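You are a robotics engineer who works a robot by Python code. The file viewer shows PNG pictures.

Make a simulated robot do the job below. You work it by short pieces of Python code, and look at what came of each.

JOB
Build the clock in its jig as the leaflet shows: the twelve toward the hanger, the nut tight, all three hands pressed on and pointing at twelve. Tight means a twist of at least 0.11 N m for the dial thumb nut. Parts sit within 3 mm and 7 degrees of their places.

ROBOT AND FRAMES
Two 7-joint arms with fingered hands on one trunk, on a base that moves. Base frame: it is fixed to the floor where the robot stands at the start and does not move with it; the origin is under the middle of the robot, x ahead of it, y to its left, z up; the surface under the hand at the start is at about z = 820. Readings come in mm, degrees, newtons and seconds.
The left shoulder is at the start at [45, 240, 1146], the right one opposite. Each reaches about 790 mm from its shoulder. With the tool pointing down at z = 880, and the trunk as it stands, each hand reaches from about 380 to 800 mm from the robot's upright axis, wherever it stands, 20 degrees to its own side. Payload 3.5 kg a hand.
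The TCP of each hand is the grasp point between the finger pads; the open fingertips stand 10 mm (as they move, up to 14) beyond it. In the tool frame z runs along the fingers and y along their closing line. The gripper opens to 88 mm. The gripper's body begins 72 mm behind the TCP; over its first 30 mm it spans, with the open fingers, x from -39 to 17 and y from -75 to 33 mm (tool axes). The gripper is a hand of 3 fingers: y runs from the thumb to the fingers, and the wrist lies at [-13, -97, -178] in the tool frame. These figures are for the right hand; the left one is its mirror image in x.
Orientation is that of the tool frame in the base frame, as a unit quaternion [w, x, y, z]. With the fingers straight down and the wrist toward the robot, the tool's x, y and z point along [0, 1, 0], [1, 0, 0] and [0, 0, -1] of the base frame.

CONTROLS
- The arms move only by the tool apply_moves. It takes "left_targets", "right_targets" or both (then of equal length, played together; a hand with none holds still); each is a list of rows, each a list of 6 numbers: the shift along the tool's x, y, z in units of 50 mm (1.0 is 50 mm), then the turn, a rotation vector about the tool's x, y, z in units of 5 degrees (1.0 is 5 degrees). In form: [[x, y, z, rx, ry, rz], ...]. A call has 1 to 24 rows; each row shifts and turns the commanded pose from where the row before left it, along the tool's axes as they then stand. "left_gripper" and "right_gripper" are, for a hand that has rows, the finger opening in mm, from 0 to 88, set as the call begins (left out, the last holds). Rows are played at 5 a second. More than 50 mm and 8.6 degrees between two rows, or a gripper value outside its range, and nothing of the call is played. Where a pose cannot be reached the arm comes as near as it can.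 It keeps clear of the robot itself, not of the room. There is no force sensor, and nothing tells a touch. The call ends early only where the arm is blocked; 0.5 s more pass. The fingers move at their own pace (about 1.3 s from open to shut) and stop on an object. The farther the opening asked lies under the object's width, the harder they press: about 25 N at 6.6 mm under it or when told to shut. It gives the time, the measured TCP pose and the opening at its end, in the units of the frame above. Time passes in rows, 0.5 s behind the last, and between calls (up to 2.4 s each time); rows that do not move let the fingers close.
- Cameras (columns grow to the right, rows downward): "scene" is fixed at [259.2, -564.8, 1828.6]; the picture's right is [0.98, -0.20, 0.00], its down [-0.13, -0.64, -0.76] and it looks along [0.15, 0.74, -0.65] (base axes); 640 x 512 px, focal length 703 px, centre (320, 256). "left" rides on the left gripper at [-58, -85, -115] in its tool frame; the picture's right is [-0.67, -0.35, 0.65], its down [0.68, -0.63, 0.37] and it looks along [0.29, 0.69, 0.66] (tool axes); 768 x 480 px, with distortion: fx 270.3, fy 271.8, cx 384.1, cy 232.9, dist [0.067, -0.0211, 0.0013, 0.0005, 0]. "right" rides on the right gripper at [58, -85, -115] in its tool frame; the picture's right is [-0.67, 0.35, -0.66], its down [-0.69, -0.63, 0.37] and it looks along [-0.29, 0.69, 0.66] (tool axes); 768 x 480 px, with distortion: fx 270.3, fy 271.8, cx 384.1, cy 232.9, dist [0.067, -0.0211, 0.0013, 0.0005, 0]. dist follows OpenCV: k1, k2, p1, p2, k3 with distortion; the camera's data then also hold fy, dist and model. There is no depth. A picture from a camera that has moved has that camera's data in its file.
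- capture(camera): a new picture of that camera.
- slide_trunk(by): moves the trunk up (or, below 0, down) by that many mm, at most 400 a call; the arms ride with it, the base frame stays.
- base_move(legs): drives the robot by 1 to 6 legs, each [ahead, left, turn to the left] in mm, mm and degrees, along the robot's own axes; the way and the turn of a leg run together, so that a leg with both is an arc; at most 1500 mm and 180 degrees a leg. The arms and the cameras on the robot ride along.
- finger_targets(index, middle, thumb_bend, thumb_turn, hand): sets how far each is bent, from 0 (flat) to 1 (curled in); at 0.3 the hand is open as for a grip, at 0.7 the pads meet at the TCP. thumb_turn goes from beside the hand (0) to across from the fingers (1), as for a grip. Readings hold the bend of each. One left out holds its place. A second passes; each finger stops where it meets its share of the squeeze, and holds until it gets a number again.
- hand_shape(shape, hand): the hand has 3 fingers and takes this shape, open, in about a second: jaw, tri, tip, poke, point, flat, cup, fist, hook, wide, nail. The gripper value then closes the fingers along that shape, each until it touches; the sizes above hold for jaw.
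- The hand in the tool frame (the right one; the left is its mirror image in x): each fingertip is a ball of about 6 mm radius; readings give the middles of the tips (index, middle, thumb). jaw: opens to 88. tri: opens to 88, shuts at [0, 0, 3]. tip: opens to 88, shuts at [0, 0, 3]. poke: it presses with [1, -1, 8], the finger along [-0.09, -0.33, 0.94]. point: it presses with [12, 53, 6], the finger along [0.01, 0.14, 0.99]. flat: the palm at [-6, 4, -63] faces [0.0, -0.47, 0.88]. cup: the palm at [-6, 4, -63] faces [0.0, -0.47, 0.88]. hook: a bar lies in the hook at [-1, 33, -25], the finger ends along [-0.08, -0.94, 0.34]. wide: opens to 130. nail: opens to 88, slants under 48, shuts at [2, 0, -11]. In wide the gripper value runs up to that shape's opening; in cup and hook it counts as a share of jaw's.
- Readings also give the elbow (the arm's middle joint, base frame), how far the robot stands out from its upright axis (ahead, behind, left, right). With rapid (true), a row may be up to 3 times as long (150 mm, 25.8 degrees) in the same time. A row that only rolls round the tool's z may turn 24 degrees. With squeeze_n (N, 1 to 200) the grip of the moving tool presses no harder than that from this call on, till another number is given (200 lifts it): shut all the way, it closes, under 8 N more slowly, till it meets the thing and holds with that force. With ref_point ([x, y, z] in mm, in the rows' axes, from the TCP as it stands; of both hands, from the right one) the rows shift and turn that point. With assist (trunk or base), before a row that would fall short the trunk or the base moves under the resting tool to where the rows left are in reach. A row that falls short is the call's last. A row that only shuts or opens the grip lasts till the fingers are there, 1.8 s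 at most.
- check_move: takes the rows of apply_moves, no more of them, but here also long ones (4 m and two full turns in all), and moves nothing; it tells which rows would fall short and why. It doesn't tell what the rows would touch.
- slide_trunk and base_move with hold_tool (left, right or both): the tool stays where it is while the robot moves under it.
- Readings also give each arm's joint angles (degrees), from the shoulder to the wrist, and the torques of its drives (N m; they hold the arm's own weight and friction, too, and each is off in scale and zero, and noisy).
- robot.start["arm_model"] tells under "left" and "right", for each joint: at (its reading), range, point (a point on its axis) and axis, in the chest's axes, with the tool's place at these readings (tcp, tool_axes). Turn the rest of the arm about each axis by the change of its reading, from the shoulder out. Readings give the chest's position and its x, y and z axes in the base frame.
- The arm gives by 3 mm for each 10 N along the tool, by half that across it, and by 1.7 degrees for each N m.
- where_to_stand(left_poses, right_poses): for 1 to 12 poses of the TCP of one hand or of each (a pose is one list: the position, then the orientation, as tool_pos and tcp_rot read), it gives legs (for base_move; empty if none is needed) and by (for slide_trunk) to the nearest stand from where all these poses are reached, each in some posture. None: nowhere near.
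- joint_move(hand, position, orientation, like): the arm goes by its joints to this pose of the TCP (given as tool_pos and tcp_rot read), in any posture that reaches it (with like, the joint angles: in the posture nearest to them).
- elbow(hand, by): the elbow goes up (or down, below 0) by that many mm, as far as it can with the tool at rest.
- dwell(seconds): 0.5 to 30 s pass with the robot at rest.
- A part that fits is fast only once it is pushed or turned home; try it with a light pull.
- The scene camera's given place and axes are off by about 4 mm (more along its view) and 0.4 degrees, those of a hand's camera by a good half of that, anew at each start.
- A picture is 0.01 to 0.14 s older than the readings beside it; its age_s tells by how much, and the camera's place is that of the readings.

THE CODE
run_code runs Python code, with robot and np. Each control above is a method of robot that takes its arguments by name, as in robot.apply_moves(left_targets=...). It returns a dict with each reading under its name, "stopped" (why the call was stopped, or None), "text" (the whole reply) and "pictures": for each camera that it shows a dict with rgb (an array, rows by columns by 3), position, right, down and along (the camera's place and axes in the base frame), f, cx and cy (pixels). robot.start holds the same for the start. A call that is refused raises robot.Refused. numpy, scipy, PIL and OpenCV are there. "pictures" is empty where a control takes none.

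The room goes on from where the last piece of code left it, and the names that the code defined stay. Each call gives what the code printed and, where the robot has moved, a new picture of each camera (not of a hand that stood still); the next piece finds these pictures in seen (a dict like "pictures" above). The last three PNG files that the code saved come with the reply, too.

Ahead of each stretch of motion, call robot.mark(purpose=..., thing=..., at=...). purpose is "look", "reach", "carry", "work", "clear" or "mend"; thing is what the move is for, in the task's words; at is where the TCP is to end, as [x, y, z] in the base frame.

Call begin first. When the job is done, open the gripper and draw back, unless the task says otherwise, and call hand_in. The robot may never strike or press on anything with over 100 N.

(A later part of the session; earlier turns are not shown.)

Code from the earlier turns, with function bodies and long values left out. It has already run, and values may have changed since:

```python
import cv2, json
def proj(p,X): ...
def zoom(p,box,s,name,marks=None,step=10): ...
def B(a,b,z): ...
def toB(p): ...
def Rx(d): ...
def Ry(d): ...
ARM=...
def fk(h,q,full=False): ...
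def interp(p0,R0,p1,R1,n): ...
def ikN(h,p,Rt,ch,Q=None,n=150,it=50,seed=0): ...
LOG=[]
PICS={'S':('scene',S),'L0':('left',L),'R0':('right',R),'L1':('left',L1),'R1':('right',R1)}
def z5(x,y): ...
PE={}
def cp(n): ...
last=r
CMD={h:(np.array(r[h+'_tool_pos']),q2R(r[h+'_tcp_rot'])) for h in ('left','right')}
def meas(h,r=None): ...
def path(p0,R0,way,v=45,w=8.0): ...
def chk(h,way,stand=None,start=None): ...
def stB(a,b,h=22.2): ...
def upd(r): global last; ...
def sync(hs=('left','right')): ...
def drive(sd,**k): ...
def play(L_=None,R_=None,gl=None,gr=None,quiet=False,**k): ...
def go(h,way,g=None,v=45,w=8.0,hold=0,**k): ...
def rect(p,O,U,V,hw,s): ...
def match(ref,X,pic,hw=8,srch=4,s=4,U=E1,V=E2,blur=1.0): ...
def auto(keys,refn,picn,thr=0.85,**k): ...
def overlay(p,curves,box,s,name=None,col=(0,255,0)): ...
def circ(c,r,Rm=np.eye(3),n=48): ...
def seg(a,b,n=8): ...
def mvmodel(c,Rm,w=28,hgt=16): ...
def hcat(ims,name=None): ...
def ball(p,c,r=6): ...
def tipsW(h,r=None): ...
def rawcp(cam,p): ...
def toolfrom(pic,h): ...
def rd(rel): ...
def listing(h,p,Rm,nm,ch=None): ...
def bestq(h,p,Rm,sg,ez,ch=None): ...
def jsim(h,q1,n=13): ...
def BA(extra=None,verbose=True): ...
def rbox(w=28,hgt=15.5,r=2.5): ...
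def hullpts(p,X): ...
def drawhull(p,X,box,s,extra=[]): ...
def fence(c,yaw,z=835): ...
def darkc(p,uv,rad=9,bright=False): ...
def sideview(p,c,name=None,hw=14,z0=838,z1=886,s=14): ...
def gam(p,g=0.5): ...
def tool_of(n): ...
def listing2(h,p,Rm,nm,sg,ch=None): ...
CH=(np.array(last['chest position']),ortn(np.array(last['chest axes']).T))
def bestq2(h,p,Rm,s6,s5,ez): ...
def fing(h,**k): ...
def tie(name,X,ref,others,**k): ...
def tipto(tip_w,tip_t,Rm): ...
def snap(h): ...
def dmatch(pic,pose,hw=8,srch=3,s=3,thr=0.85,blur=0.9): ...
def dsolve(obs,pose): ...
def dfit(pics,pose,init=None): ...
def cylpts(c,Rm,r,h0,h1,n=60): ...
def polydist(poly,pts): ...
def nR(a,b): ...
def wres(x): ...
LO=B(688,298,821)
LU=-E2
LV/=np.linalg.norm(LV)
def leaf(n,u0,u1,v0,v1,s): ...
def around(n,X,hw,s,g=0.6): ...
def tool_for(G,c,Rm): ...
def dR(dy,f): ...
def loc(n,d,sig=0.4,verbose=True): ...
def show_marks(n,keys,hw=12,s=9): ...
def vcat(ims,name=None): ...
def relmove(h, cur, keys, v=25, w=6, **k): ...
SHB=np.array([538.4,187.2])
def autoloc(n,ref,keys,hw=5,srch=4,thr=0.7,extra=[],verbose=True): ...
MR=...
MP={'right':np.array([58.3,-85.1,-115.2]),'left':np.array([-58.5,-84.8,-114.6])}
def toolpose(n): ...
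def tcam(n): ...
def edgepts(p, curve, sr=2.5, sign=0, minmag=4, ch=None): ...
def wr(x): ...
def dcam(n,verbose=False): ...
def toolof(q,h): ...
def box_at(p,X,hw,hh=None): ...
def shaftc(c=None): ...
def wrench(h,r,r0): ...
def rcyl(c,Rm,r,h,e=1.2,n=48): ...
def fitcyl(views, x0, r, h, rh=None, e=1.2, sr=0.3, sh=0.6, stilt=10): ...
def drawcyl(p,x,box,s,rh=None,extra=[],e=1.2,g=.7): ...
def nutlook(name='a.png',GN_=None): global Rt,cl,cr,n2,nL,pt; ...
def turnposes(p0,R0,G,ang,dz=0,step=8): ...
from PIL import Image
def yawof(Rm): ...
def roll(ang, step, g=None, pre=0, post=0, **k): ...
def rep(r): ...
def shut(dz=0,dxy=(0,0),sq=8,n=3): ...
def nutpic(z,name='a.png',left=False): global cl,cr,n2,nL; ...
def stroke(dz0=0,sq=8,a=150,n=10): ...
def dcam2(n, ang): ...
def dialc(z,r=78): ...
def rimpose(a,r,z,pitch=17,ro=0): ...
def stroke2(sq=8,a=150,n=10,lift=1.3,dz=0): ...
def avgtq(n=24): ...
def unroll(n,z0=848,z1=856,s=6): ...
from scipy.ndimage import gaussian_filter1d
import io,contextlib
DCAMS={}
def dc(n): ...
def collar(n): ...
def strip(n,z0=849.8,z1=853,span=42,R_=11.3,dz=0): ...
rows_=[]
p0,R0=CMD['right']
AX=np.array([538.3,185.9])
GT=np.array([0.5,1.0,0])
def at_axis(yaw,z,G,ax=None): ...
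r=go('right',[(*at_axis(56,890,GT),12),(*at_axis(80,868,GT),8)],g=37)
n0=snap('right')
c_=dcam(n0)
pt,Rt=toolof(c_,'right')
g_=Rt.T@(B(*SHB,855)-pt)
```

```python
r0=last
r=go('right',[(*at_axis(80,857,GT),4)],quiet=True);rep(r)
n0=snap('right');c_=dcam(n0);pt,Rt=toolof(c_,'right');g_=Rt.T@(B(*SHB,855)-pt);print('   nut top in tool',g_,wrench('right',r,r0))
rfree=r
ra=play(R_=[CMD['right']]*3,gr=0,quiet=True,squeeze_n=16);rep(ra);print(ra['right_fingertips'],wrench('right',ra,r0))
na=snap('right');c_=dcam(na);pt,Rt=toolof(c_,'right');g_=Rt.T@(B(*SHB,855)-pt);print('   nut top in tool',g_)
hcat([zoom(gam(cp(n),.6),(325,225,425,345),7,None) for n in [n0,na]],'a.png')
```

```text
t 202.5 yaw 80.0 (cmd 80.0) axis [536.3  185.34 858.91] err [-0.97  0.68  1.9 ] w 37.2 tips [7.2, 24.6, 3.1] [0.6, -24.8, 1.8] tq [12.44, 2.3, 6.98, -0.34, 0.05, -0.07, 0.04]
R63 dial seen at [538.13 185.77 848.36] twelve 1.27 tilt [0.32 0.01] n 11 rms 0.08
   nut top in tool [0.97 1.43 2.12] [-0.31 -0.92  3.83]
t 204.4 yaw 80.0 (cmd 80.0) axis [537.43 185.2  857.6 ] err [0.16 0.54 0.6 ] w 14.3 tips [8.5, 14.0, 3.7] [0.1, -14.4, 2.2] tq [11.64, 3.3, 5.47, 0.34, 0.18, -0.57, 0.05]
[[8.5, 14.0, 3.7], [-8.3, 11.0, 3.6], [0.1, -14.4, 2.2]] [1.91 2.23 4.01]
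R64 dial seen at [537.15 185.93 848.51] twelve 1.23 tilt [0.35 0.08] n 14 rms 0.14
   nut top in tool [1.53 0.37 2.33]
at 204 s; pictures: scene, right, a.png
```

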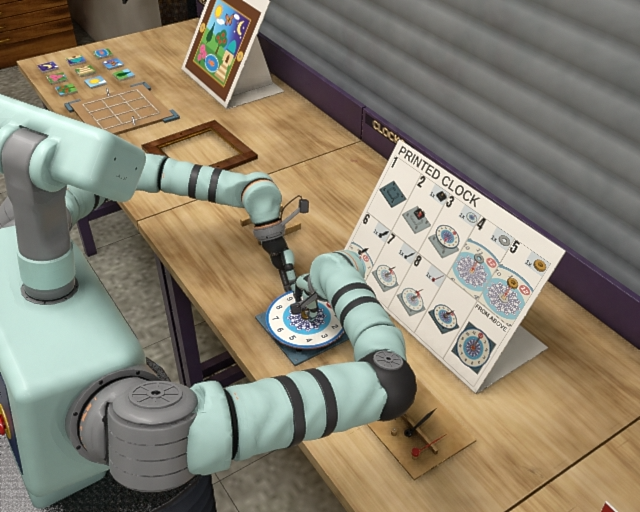

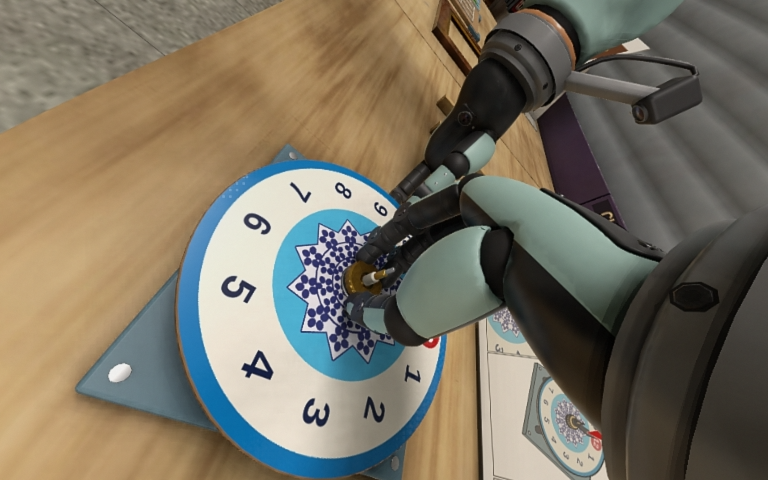

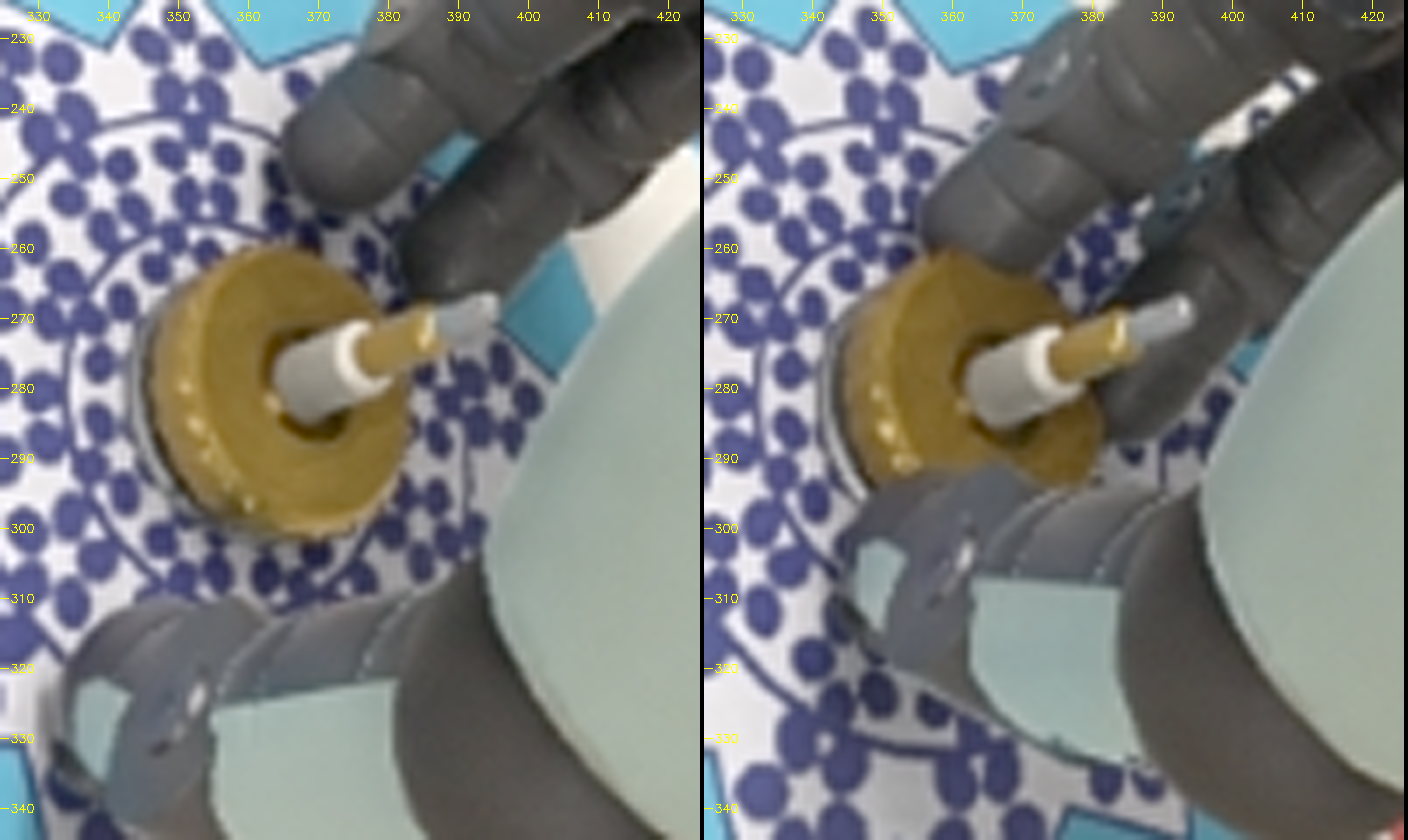

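```python
GA=np.array([1.0,0.6,0]);a=80
robot.mark(purpose='work',thing='dial thumb nut',at=[float(v) for v in at_axis(0,856,GT)[0]])
rows=[[0,0,1.0/50,0,0,0]]+[[0,0,0,0,0,a/4/5]]*4
rb=robot.apply_moves(right_targets=rows,ref_point=[float(v) for v in GA]);upd(rb)
p,Rm=CMD['right'];CMD['right']=turnposes(p+[0,0,-1.0],Rm,GA,-a)[-1];rep(rb);print(rb['stopped'],rb['right_fingertips'])
nb=snap('right');c_=dcam(nb);pt,Rt=toolof(c_,'right');print('   nut top in tool',Rt.T@(B(*SHB,855)-pt))
print('left F',wrench('left',rb,ra),rb['left_joint torques'],ra['left_joint torques'])
hcat([zoom(gam(cp(n),.6),(325,225,425,345),7,None) for n in [na,nb]],'a.png')
def knurls(ns,name='b.png'):
    rows_=[]
    for n in ns:
        an,im=strip(n,847.5,857.5,50);L_=np.log(im[...,:2].sum(2)+8);hp=L_-gaussian_filter1d(L_,32,axis=1);hp=gaussian_filter1d(hp,8,axis=0)
        g=np.clip(128+hp*900,0,255).astype(np.uint8);g=cv2.resize(np.dstack([g]*3),None,fx=1,fy=.6);col=cv2.resize(np.clip(255*(im/255).clip(0,1)**.6,0,255).astype(np.uint8),None,fx=1,fy=.6)
        can=np.zeros((g.shape[0],1800,3),np.uint8);i0=int((an[0]-70)*4);can[:,i0:i0+g.shape[1]]=g;can[:,900+i0:900+i0+g.shape[1]]=col
        for t in range(75,290,15): cv2.line(can,((t-70)*4,0),((t-70)*4,10),(255,0,0),1)
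        cv2.putText(can,n,(2,40),0,.6,(0,255,0),2);rows_.append(can)
    vcat(rows_,name)
knurls(['R61','R62','R63',na,nb])
```

```text
t 205.9 yaw 0.1 (cmd 0.0) axis [538.55 184.33 861.71] err [ 0.81 -1.26  5.7 ] w 12.9 tips [8.1, 9.6, 2.0] [-6.5, -8.5, -0.4] tq [5.98, 0.91, 2.04, -0.83, 1.43, 0.31, -0.09]
None [[8.1, 9.6, 2.0], [-8.1, 9.6, 2.8], [-6.5, -8.5, -0.4]]
R65 dial seen at [537.77 184.53 848.82] twelve 0.71 tilt [-0.33  0.06] n 15 rms 0.19
   nut top in tool [ 0.77 -0.54  6.59]
left F [1.1  1.17 0.26] [12.29, 6.23, 6.37, 2.43, 0.48, -0.01, 0.0] [12.42, 6.94, 6.68, 1.73, 0.3, -0.16, -0.01]
at 206 s; pictures: scene, right, a.png, b.png
```

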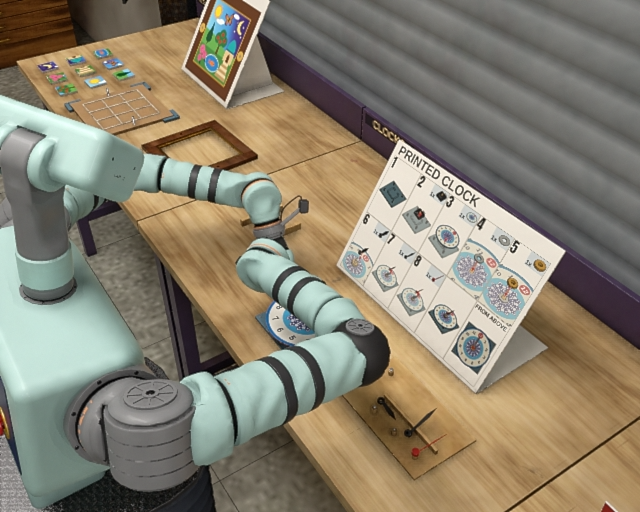

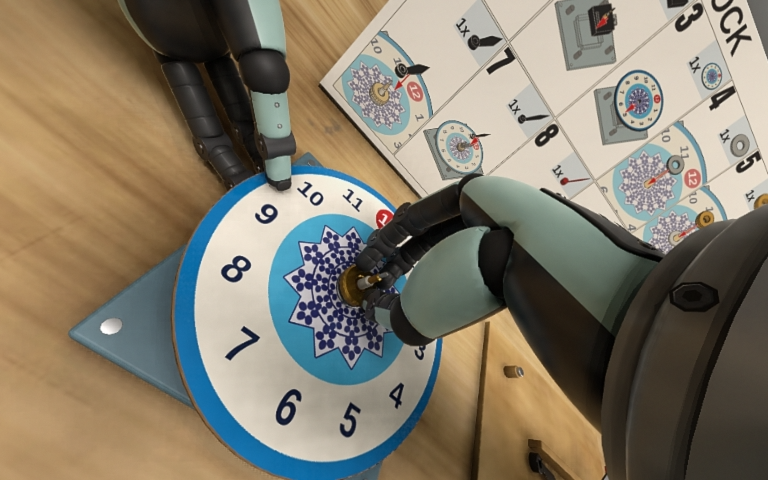

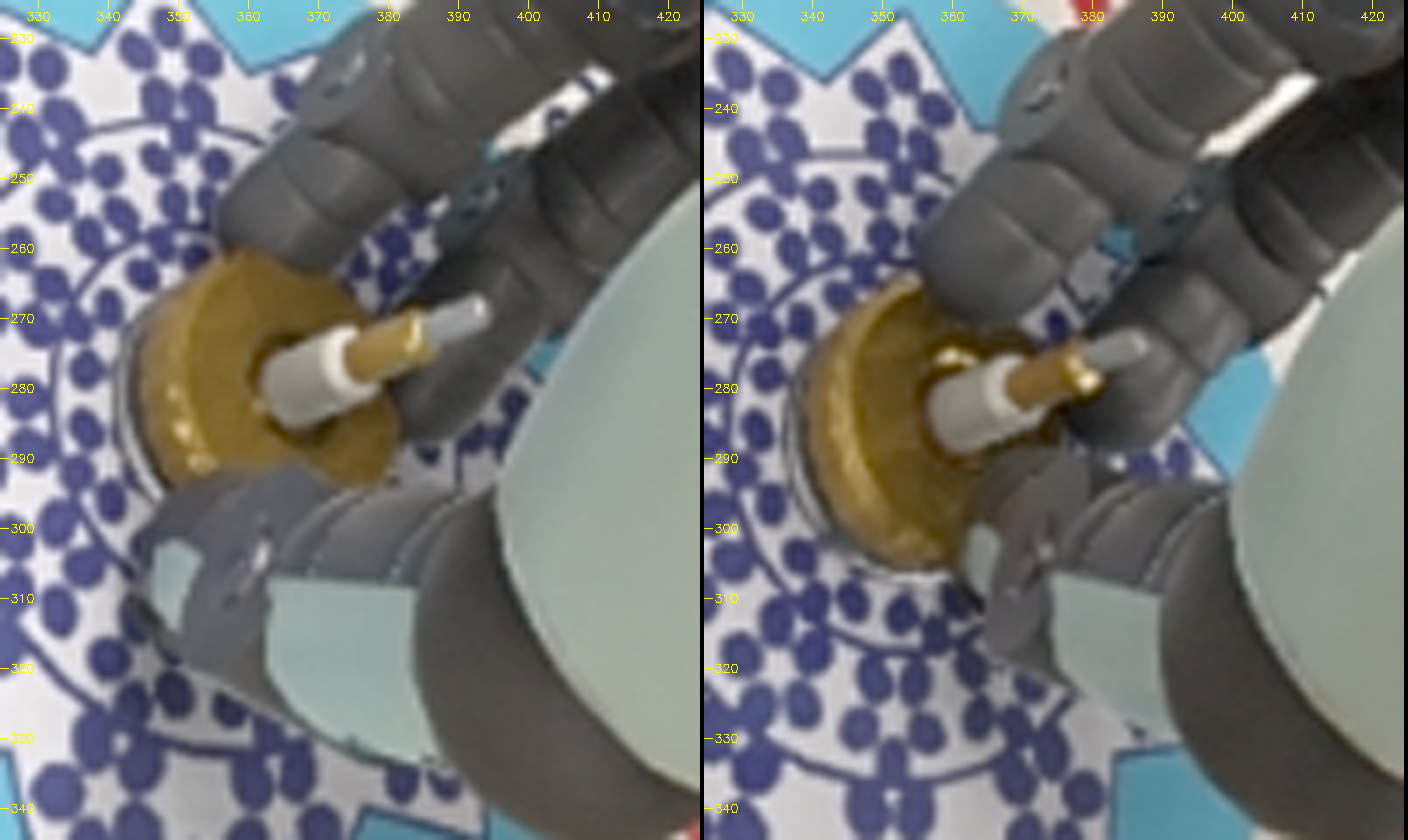

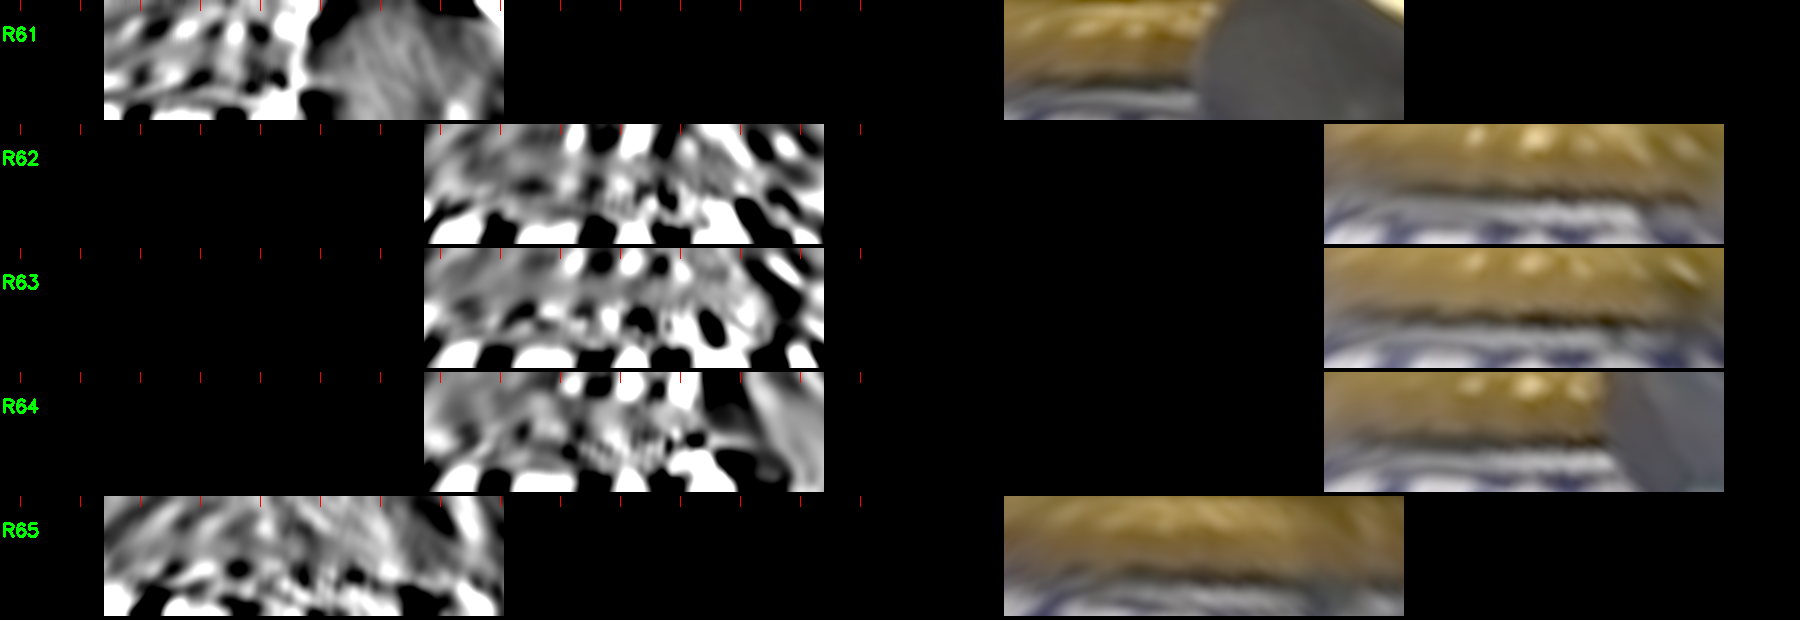

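```python
LP=(B(520,296,874),rd(5))
pl,Rl0=CMD['left'];a_=np.radians(77);out=B(np.cos(a_),np.sin(a_),0)-B(0,0,0)
lw=[(pl+out*22,Rl0),(pl+out*42+[0,0,25],Rl0)]
mid=interp(*lw[-1],*LP,4)
mid=[(p+[0,0,dz],Rm) for (p,Rm),dz in zip(mid,[8,12,8,0])]
chk('left',lw+mid)
listing2('left',*LP,'LP',1)
for p,Rm in lw+mid: print(toB(p),'cam',toB(p+Rm@[-58,-85,-115]),'wrist',toB(p+Rm@[13,-97,-178]))
def tilt(yaw,t): return rd(yaw)@Ry(t)
for t in(45,-55):
    Rm=tilt(0,t);print(t,'z',toB(Rm[:,2]),'cam',toB(Rm@[58,-85,-104]))
listing2('right',B(542,-4,821),tilt(0,45),'t+45',-1);listing2('right',B(542,-4,821),tilt(0,-45),'t-45',-1)
listing2('right',B(535,28,860),tilt(0,55),'t+55',-1);listing2('right',B(535,28,860),tilt(0,-55),'t-55',-1)
for y_ in(-60,-45,135,150): listing2('right',B(540,-5,825),rd(y_),'yaw%d'%y_,-1)
```

```text
left hand would fall short: row 6 (row 6: the arm would meet the other arm; short by 7.0 mm and 11.0 degrees; another posture of the arm reaches the last pose; with assist the robot looks for a place from which the rows are in reach)
left fingertips at the last pose, as now bent (base frame): [[386.0, 471.0, 868.0], [377.0, 484.0, 866.0], [374.0, 470.0, 875.0]]
LP 24 [ 117   57 -132  127 -160   61  -72] mar 4 elz 1271 (1212..1305)
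LP 56 [ 23  -3   0 125 124 128 140] mar 19 elz 854 (854..942)
[559.38 276.81 857.2 ] cam [620.53 338.95 984.53] wrist [ 563.47  411.75 1008.98]
[563.88 296.3  882.2 ] cam [ 625.03  358.44 1009.53] wrist [ 567.97  431.24 1033.98]
[552.91 296.22 888.15] cam [ 592.89  314.78 1036.04] wrist [ 548.39  393.93 1066.18]
[541.94 296.15 890.1 ] cam [ 547.62  275.08 1042.87] wrist [ 514.96  355.87 1082.37]
[530.97 296.07 884.05] cam [ 494.58  245.55 1025.25] wrist [ 471.19  323.01 1076.31]
[520. 296. 874.] cam [440.38 230.81 989.  ] wrist [ 422.24  300.5  1052.  ]
45 z [ 0.    0.71 -0.71] cam [-85.   -32.53 114.55]
-55 z [-0.   -0.82 -0.57] cam [-85.   118.46  12.14]
t+45 60 [  95   57 -129  111  -29  -36 -154] mar 18 elz 1172 (1097..1203)
t+45 98 [ 15  13  -4 110  63 -76  50] mar 34 elz 848 (842..1093)
t-45 72 [  32   -3  -34   93    0 -128   58] mar 20 elz 872 (868..875)
t-45 71 [  94   22 -108   94   92 -124  130] mar 39 elz 1123 (872..1223)
t+55 72 [  94   58 -125  114  -35  -39 -144] mar 22 elz 1172 (1072..1216)
t+55 89 [ 15  11  -5 113  66 -74  55] mar 31 elz 846 (841..1069)
t-55 73 [  38   -9  -37   87   -1 -140   61] mar 14 elz 889 (885..889)
t-55 67 [ 103   12 -113   88  109 -132  132] mar 32 elz 1153 (890..1229)
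yaw-60 52 [  31  -20   -9   96   -4 -134  112] mar 3 elz 886 (886..887)
yaw-60 45 [  33  -11  -17   96   19 -150  131] mar 12 elz 880 (880..1115)
yaw-45 53 [  27  -17  -11  102   -3 -125   94] mar 6 elz 874 (874..879)
yaw-45 36 [  31   -4  -22  102   23 -143  117] mar 19 elz 870 (869..939)
yaw135 29 [ 109  -16  141   70  -51 -119 -127] mar 6 elz 1139 (1139..1208)
yaw135 65 [  58   29  -37   70  132 -126  -48] mar 32 elz 986 (943..1132)
yaw150 21 [ 108  -16  141   64  -58 -121 -133] mar 6 elz 1136 (1136..1197)
yaw150 65 [  62   26  -40   64  139 -138  -54] mar 25 elz 997 (969..1119)
at 206 s; pictures: scene
```

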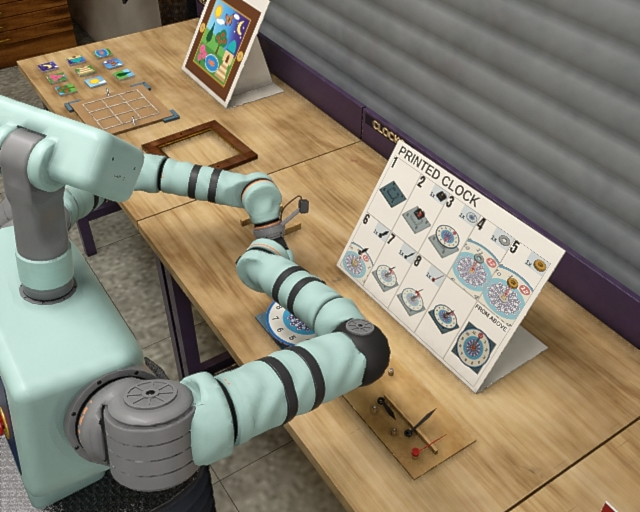

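```python
rng_=np.random.default_rng(1)
def handpts(h,shape='jaw'):
    s=1 if h=='right' else -1
    P_=[(0,0,0,12),(0,25,-30,16),(0,-25,-30,14),(0,25,-60,20),(-8,-35,-70,28),(-10,-20,-90,35),(-11,-55,-110,38),(-13,-97,-178,45),(58,-85,-115,28),(-13,-75,-145,40)]
    return np.array([(s*a,b,c,r) for a,b,c,r in P_])
HR=np.vstack([np.c_[handpts('right')[:,:3]@rd(y_).T+B(*AX,850),handpts('right')[:,3]] for y_ in(65,80,95)])
tgt=B(*AX,863);cands=[]
MPl,MRl=MP['left'],MR['left']
for i in range(60000):
    yaw=rng_.uniform(-70,40);Rm=rd(yaw)@Rx(rng_.uniform(-10,60))@Ry(rng_.uniform(-40,40))
    p=B(rng_.uniform(420,580),rng_.uniform(230,340),rng_.uniform(845,900))
    cam=p+Rm@np.array([-58,-85,-115]);d=toB(cam)-toB(tgt);hd=np.degrees(np.arctan2(d[1],d[0]))%360;el=np.degrees(np.arctan2(d[2],np.hypot(*d[:2])));D_=np.linalg.norm(d)
    if not(138<hd<178 and el<46 and D_<190):continue
    v=Rm.T@(tgt-cam);al=v@[.29,.69,.66];u_=384+270*(v@[-.67,-.35,.65])/al;v_=233+270*(v@[.68,-.63,.37])/al
    if not(al>0 and 470<u_<640 and 80<v_<400):continue
    hp=handpts('left');W_=hp[:,:3]@Rm.T+p
    cl_=(np.linalg.norm(W_[:,None]-HR[None,:,:3],axis=2)-hp[:,3,None]-HR[None,:,3]).min()
    Wb=np.array([toB(w) for w in W_]);rr=np.hypot(*(Wb[:,:2]-AX).T);cd=(np.hypot(np.clip(rr-80,0,None),np.clip(Wb[:,2]-870,0,None))-hp[:,3]).min();ct=(Wb[:,2]-820-hp[:,3]).min()
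    if cl_<30 or cd<12 or ct<15:continue
    cands.append((p,Rm,hd,el,D_,u_,v_,cl_))
print(len(cands))
res_=[]
for cnd in cands[:70]:
    Q,err,pts=ikN('left',cnd[0],cnd[1],CH,n=60,it=50);ok=(err<1)&(Q[:,5]>0)&(Q[:,4]<0)
    if not ok.any():continue
    Q=Q[ok];rg=ARM['left']['rng'];mar=np.minimum(Q-rg[:,0],rg[:,1]-Q).min(1);i=mar.argmax();res_.append((mar[i],Q[i],pts[ok][i,3,2],cnd))
res_.sort(key=lambda t:-t[0])
for m,q,ez,cnd in res_[:12]: print('%.0f'%m,np.round(q),'%.0f'%ez,toB(cnd[0]),'z',toB(cnd[1][:,2]),'y',toB(cnd[1][:,1]),np.round(cnd[2:]))
```

```text
81
17 [ 111.   62. -126.  125. -147.   55.  -95.] 1251 [502.43 299.84 861.17] z [-0.15  0.05 -0.99] y [ 0.98 -0.08 -0.16] [152.  45. 173. 491.  82.  44.]
11 [  66.   70.  -67.  121. -153.   69. -152.] 1118 [552.3  297.84 894.07] z [ 0.08  0.13 -0.99] y [ 0.88 -0.47  0.01] [139.  46. 187. 513. 120.  42.]
10 [  74.   75.  -81.  125. -154.   64. -123.] 1150 [531.41 310.68 879.69] z [-0.01 -0.03 -1.  ] y [ 0.98 -0.18 -0.01] [139.  45. 188. 546. 116.  61.]
9 [  78.   72.  -89.  124. -155.   60. -112.] 1152 [521.73 289.05 857.5 ] z [-0.06 -0.1  -0.99] y [ 0.99 -0.14 -0.04] [146.  44. 171. 503. 127.  41.]
7 [ 111.   65. -128.  131. -157.   53.  -72.] 1250 [476.54 285.5  860.41] z [-0.13 -0.16 -0.98] y [ 0.99  0.07 -0.15] [156.  44. 189. 485. 109.  50.]
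7 [  50.   72.  -60.  127. -157.   64. -108.] 1082 [501.66 288.42 852.43] z [-0.06 -0.36 -0.93] y [ 0.99  0.07 -0.09] [142.  42. 185. 524. 147.  59.]
6 [ 111.   65. -131.  134. -158.   65.  -53.] 1250 [463.73 312.88 854.77] z [-0.07 -0.24 -0.97] y [ 0.87  0.47 -0.18] [149.  45. 183. 635.  87.  68.]
4 [ 119.   48. -135.  138. -160.   73.  -40.] 1274 [444.12 273.13 858.64] z [-0.03 -0.15 -0.99] y [ 0.89  0.44 -0.09] [174.  41. 188. 516.  92.  33.]
3 [ 111.   60. -127.  135. -161.   67.  -59.] 1249 [460.68 272.49 861.76] z [-0.09 -0.19 -0.98] y [ 0.95  0.27 -0.14] [167.  44. 189. 491. 114.  43.]
3 [  76.   70.  -81.  123. -161.   64. -144.] 1144 [554.79 290.63 887.13] z [ 0.19  0.18 -0.97] y [ 0.84 -0.54  0.06] [142.  41. 177. 491. 116.  30.]
2 [  54.   68.  -58.  124. -162.   67. -150.] 1080 [544.22 289.83 880.6 ] z [ 0.16  0.06 -0.99] y [ 0.88 -0.47  0.11] [143.  39. 182. 491. 132.  33.]
2 [ 129.   32. -145.  139. -162.   84.  -36.] 1307 [457.63 303.51 881.12] z [ 0.14  0.11 -0.98] y [0.9  0.4  0.17] [173.  37. 189. 587.  83.  38.]
at 206 s; pictures: none, as the robot has not moved
```

```python
p0,R0=CMD['right']
robot.mark(purpose='clear',thing='dial thumb nut',at=[float(v) for v in p0+[0,0,45]])
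rf=play(R_=[(p0+[0,0,5],R0),(p0+[0,0,9],R0)],gr=36,quiet=True,squeeze_n=5);rep(rf)
q=np.array(rb['right_joint angles']);p,Rm,pts,axs=fk('right',q,True);J=np.c_[np.cross(axs,p+Rm@[0.8,-.5,5]-pts)/1000,axs];dt=np.array(rb['right_joint torques'])-np.array(rf['right_joint torques'])
w=1/np.array([.8,.8,.8,.5,.25,.25,.05]);Wr=np.linalg.lstsq(J*w[:,None],-dt*w,rcond=None)[0];print('wrench in tool',Rm.T@Wr[:3],Rm.T@Wr[3:],dt)
fing('left',index=0.56,middle=0.6,thumb_bend=0.62)
pl,Rl0=CMD['left'];a_=np.radians(77);out=B(np.cos(a_),np.sin(a_),0)-B(0,0,0)
Ls=path(pl,Rl0,[(pl+out*20,Rl0,7),(pl+out*36+[0,0,22],Rl0,10)])
pr,Rr=CMD['right']
Rs=path(pr,Rr,[(pr+[0,0,34],Rr,12),(B(535,150,905),Rr,20),(B(524,-10,890),rd(0),35),(B(521,-40,880),rd(0),16)])
robot.mark(purpose='reach',thing='hour hand',at=[float(v) for v in B(521,-40,880)])
r=play(L_=Ls,R_=Rs)
n1=snap('right');nL=snap('left');dcam2(nL,0)
Image.fromarray(around(n1,B(540,-62,830),70,7)).save('a.png')
```

```text
t 206.7 yaw -0.0 (cmd 0.0) axis [538.03 184.65 865.5 ] err [ 0.29 -0.94  0.5 ] w 32.8 tips [9.0, 24.3, 2.7] [0.5, -25.7, 3.4] tq [13.18, 1.82, 7.67, -0.02, -0.16, -0.39, 0.11]
wrench in tool [ -0.02  -0.74 -17.5 ] [-0.06  0.01  0.08] [-7.2  -0.91 -5.63 -0.81  1.59  0.7  -0.2 ]
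208.0 [0.55, 0.57, 0.63, 1.0] [[-5.9, 19.7, 5.1], [9.2, 19.0, 4.4], [1.1, -14.5, 2.3]] 19.1 fingers
t 211.6 chest [24.7, 128.1, 1143.8]
left [411.9 479.9 878.8] B [562.69 288.69 878.8 ] err [ 0.81 -1.57 -0.4 ] rot err [-0.01  0.09 -0.01] w 22.4 
   q [59.4, 63.2, -57.1, 88.8, -94.5, 78.5, -102.5] el [82.3, 644.3, 1082.1] tips [[-5.2, 21.2, 3.0], [8.9, 15.8, 2.4], [1.5, -15.3, 2.5]]
right [499.3 158.9 878.6] B [522.33 -41.54 878.6 ] err [ 1.81 -0.92 -1.4 ] rot err [-0.03  0.16 -0.03] w 35.8 
   q [76.2, 62.1, -80.0, 126.7, 65.3, -90.1, 118.1] el [456.7, -168.3, 1125.0] tips [[9.0, 24.3, 2.7], [-7.3, 23.3, 3.7], [0.0, -25.4, 2.9]]
L44 dial seen at [537.89 186.4  848.38] twelve 0.77 tilt [-0.02 -0.04] n 22 rms 0.08
at 212 s; pictures: scene, right, left, a.png
```

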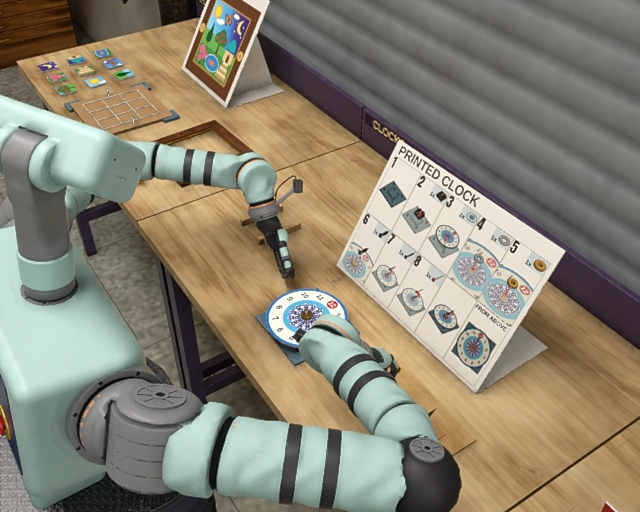

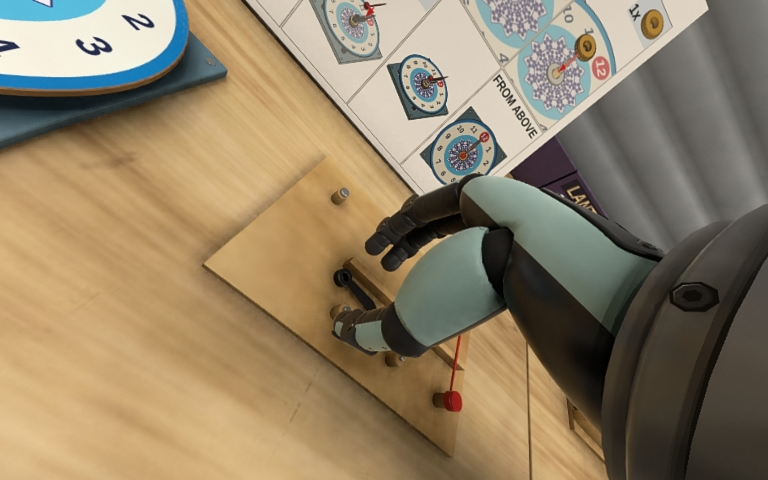

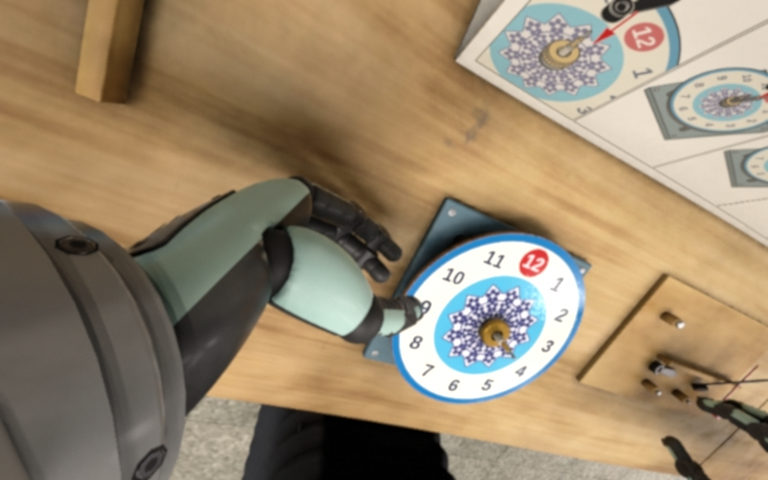

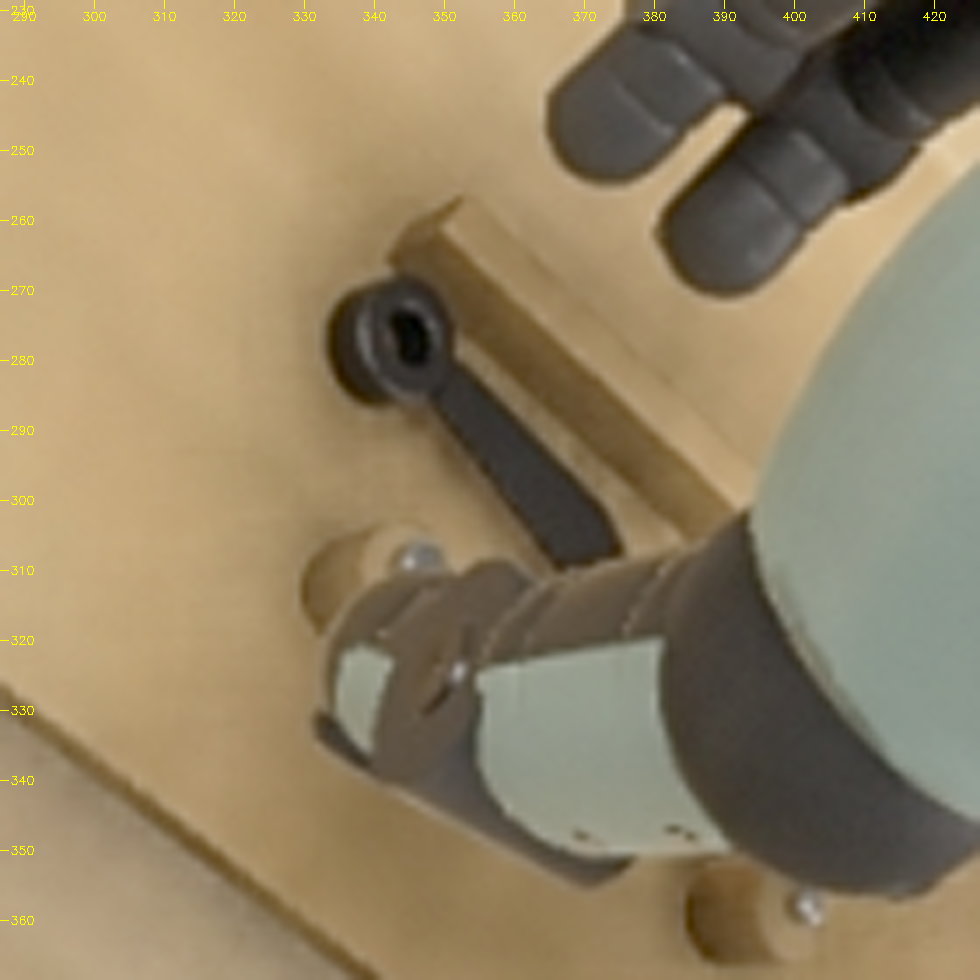

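```python
for n in ['R31','R32','R33','R34','R35','R36']:
    print(n,toB(toolpose(n)[0]))
hcat([zoom(gam(cp(n),.6),(345,240,415,320),7,None) for n in ['R32','R33','R34','R35']],'b.png')
print([ (r['t'],np.round(toB(meas('right',r)[0])).tolist()) for r in LOG if 90<r['t']<110])
Image.fromarray(zoom(gam(cp(n1),.45),(322,255,392,325),14,None)).save('a.png')
```

```text
R31 [520.    -7.64 821.42]
R32 [519.07  -6.5  859.22]
R33 [537.85 191.56 878.23]
R34 [540.42 185.61 853.42]
R35 [539.03 189.3  848.87]
R36 [538.99 184.43 849.23]
[(90.9, [516.0, -6.0, 855.0]), (91.8, [516.0, -6.0, 855.0]), (95.4, [519.0, -6.0, 831.0]), (96.3, [520.0, -7.0, 822.0]), (98.5, [520.0, -6.0, 822.0]), (99.9, [519.0, -7.0, 861.0]), (102.4, [538.0, 193.0, 879.0]), (104.7, [538.0, 186.0, 853.0]), (105.9, [538.0, 188.0, 848.0]), (109.8, [539.0, 183.0, 849.0])]
at 212 s; pictures: b.png, a.png
```

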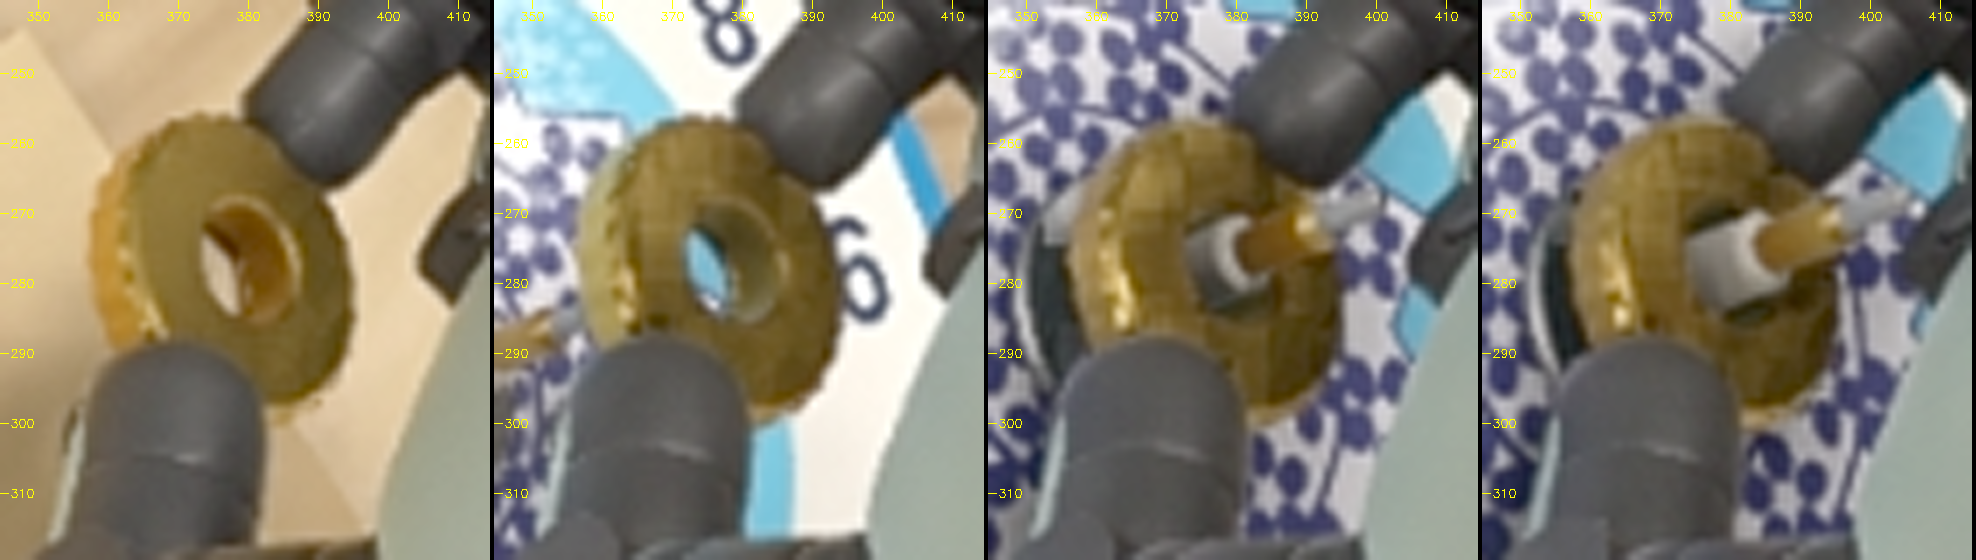

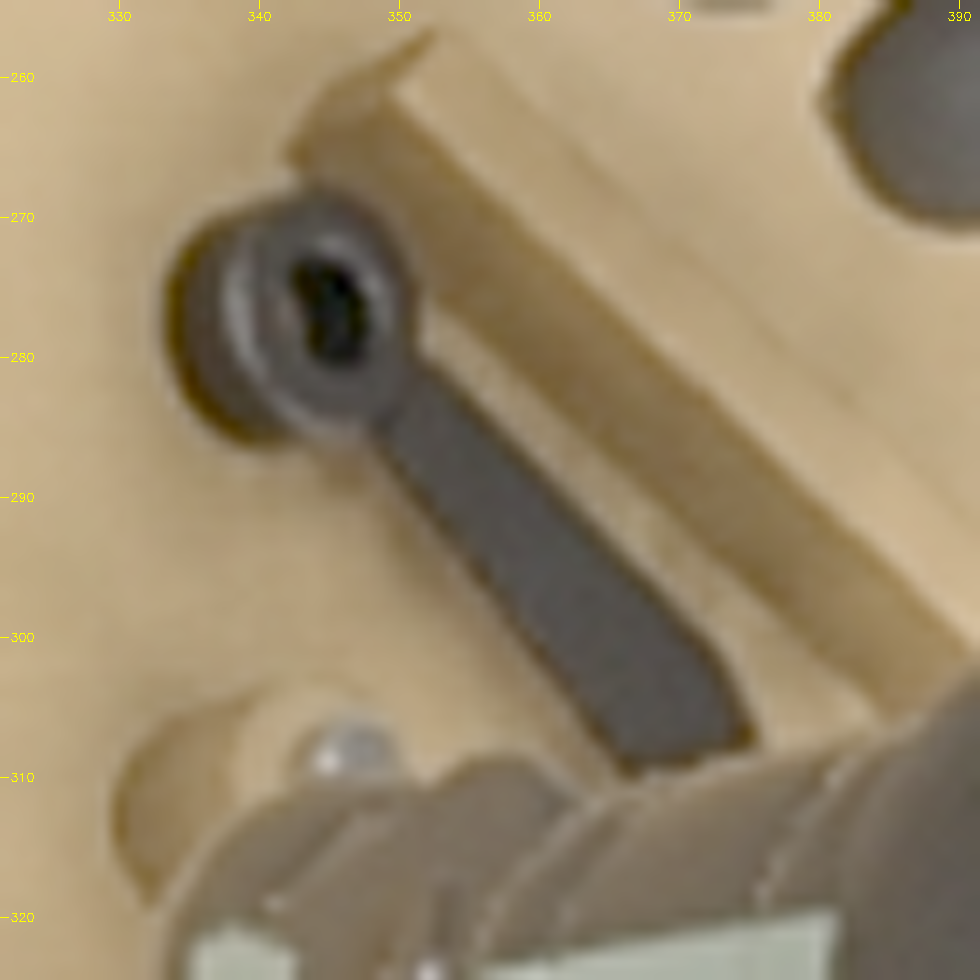

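```python
ims=[zoom(gam(cp('R53'),.8),(400,40,610,180),5,None),zoom(gam(cp('L44'),.8),(520,0,700,100),5,None)]
hcat(ims,'a.png')
print(LO,LU,LV)
best=[]
for n in PICS:
    c_=cp(n);best.append((np.linalg.norm(c_['position']-B(720,250,900)),n))
print(sorted(best)[:12])
hcat([zoom(gam(cp('R25'),.6),(250,150,560,480),3,None),zoom(gam(cp('R31'),.6),(250,150,560,480),3,None)],'b.png')
```

```text
[524.4  535.86 821.  ] [ 0.38 -0.93 -0.  ] [-0.42 -0.17 -0.89]
[(np.float64(144.3302695568136), 'L40'), (np.float64(144.49425780397138), 'L41'), (np.float64(144.60958285386957), 'L43'), (np.float64(144.87494363086225), 'L42'), (np.float64(145.64240905045045), 'L39'), (np.float64(148.61063122894782), 'L20'), (np.float64(153.033862449662), 'L19'), (np.float64(163.71860960241003), 'L18'), (np.float64(166.79146028636802), 'L26'), (np.float64(166.79340399694578), 'L21'), (np.float64(167.13318445463787), 'L35'), (np.float64(167.257500869499), 'L31')]
at 212 s; pictures: a.png, b.png
```

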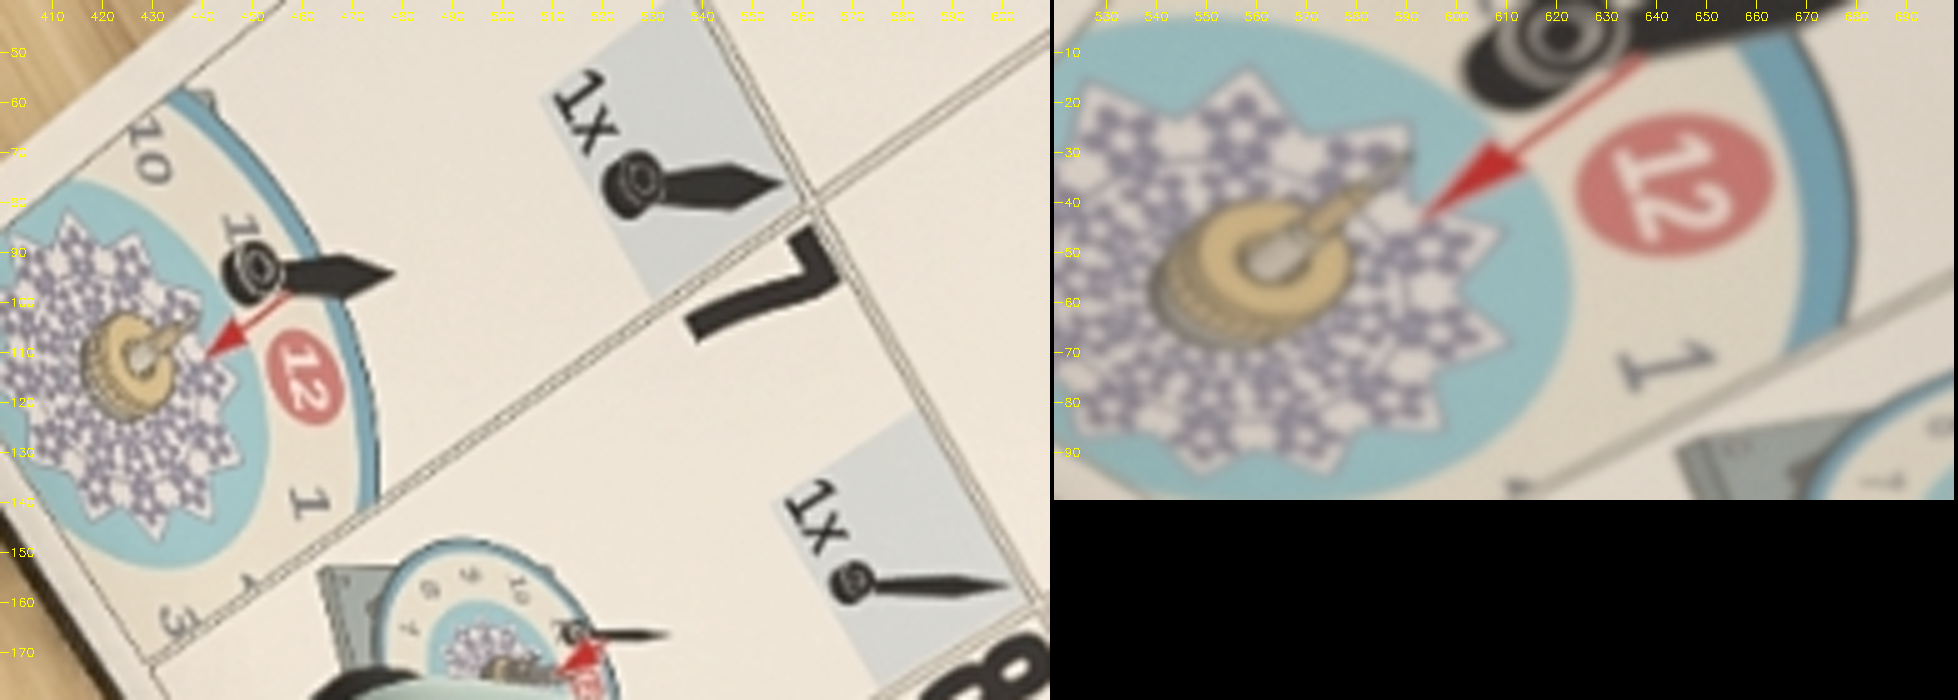

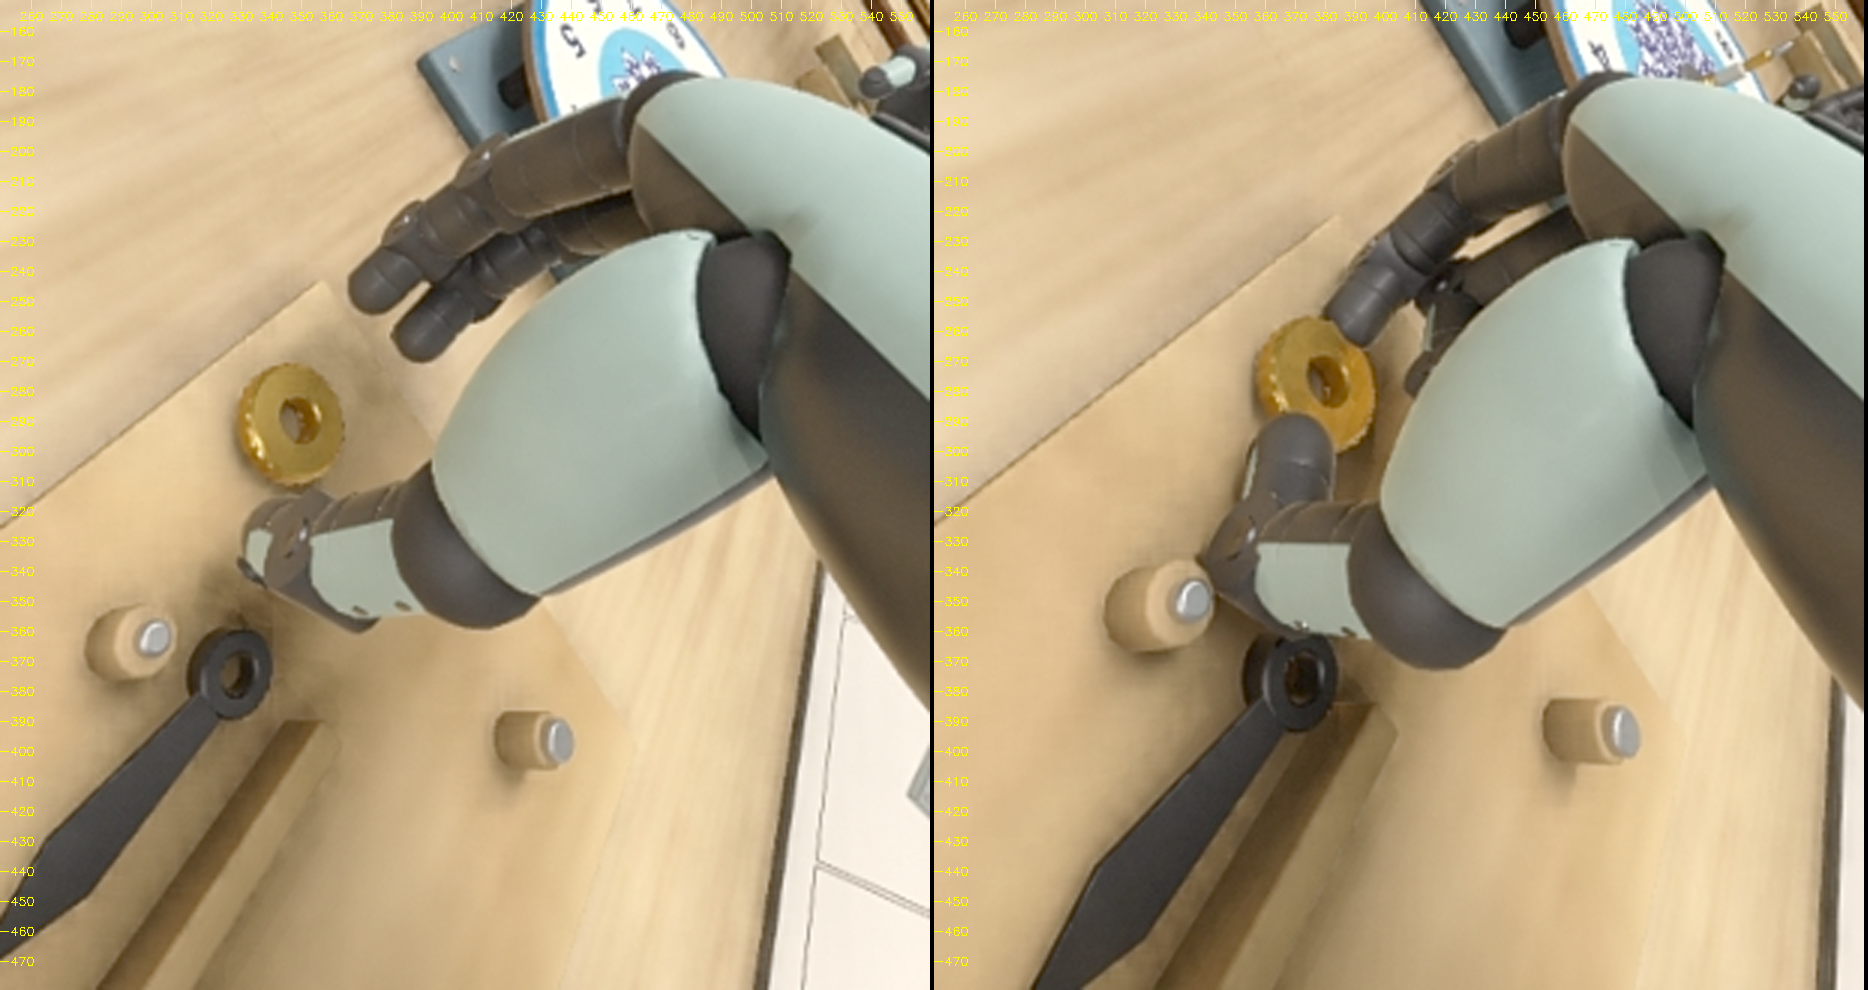

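```python
print(n1,[k for k in PE])
TK=['peg hr','peg min','peg washer','sec top','tray c4','tray c3','tray c1']
vcat([show_marks(n1,TK,10,9),show_marks('R32',TK,10,9),show_marks('R31',TK,10,9)],'b.png')
hcat([zoom(gam(cp('R31'),.45),(335,355,395,415),14,None),around('R32',B(543,-48,830),30,14,.45)],'a.png')
```

```text
R66 ['S', 'L0', 'R0', 'L1', 'R1', 'R2', 'L2', 'S2', 'L3', 'L6', 'R3', 'L7', 'L8', 'R5', 'R6', 'R7', 'R4', 'L9', 'L10', 'L11', 'R8', 'L17', 'R9', 'R10', 'L18', 'R11', 'L19', 'R12', 'L20', 'R13', 'R14', 'R16', 'R15', 'R17', 'R25', 'R29']
at 212 s; pictures: b.png, a.png
```

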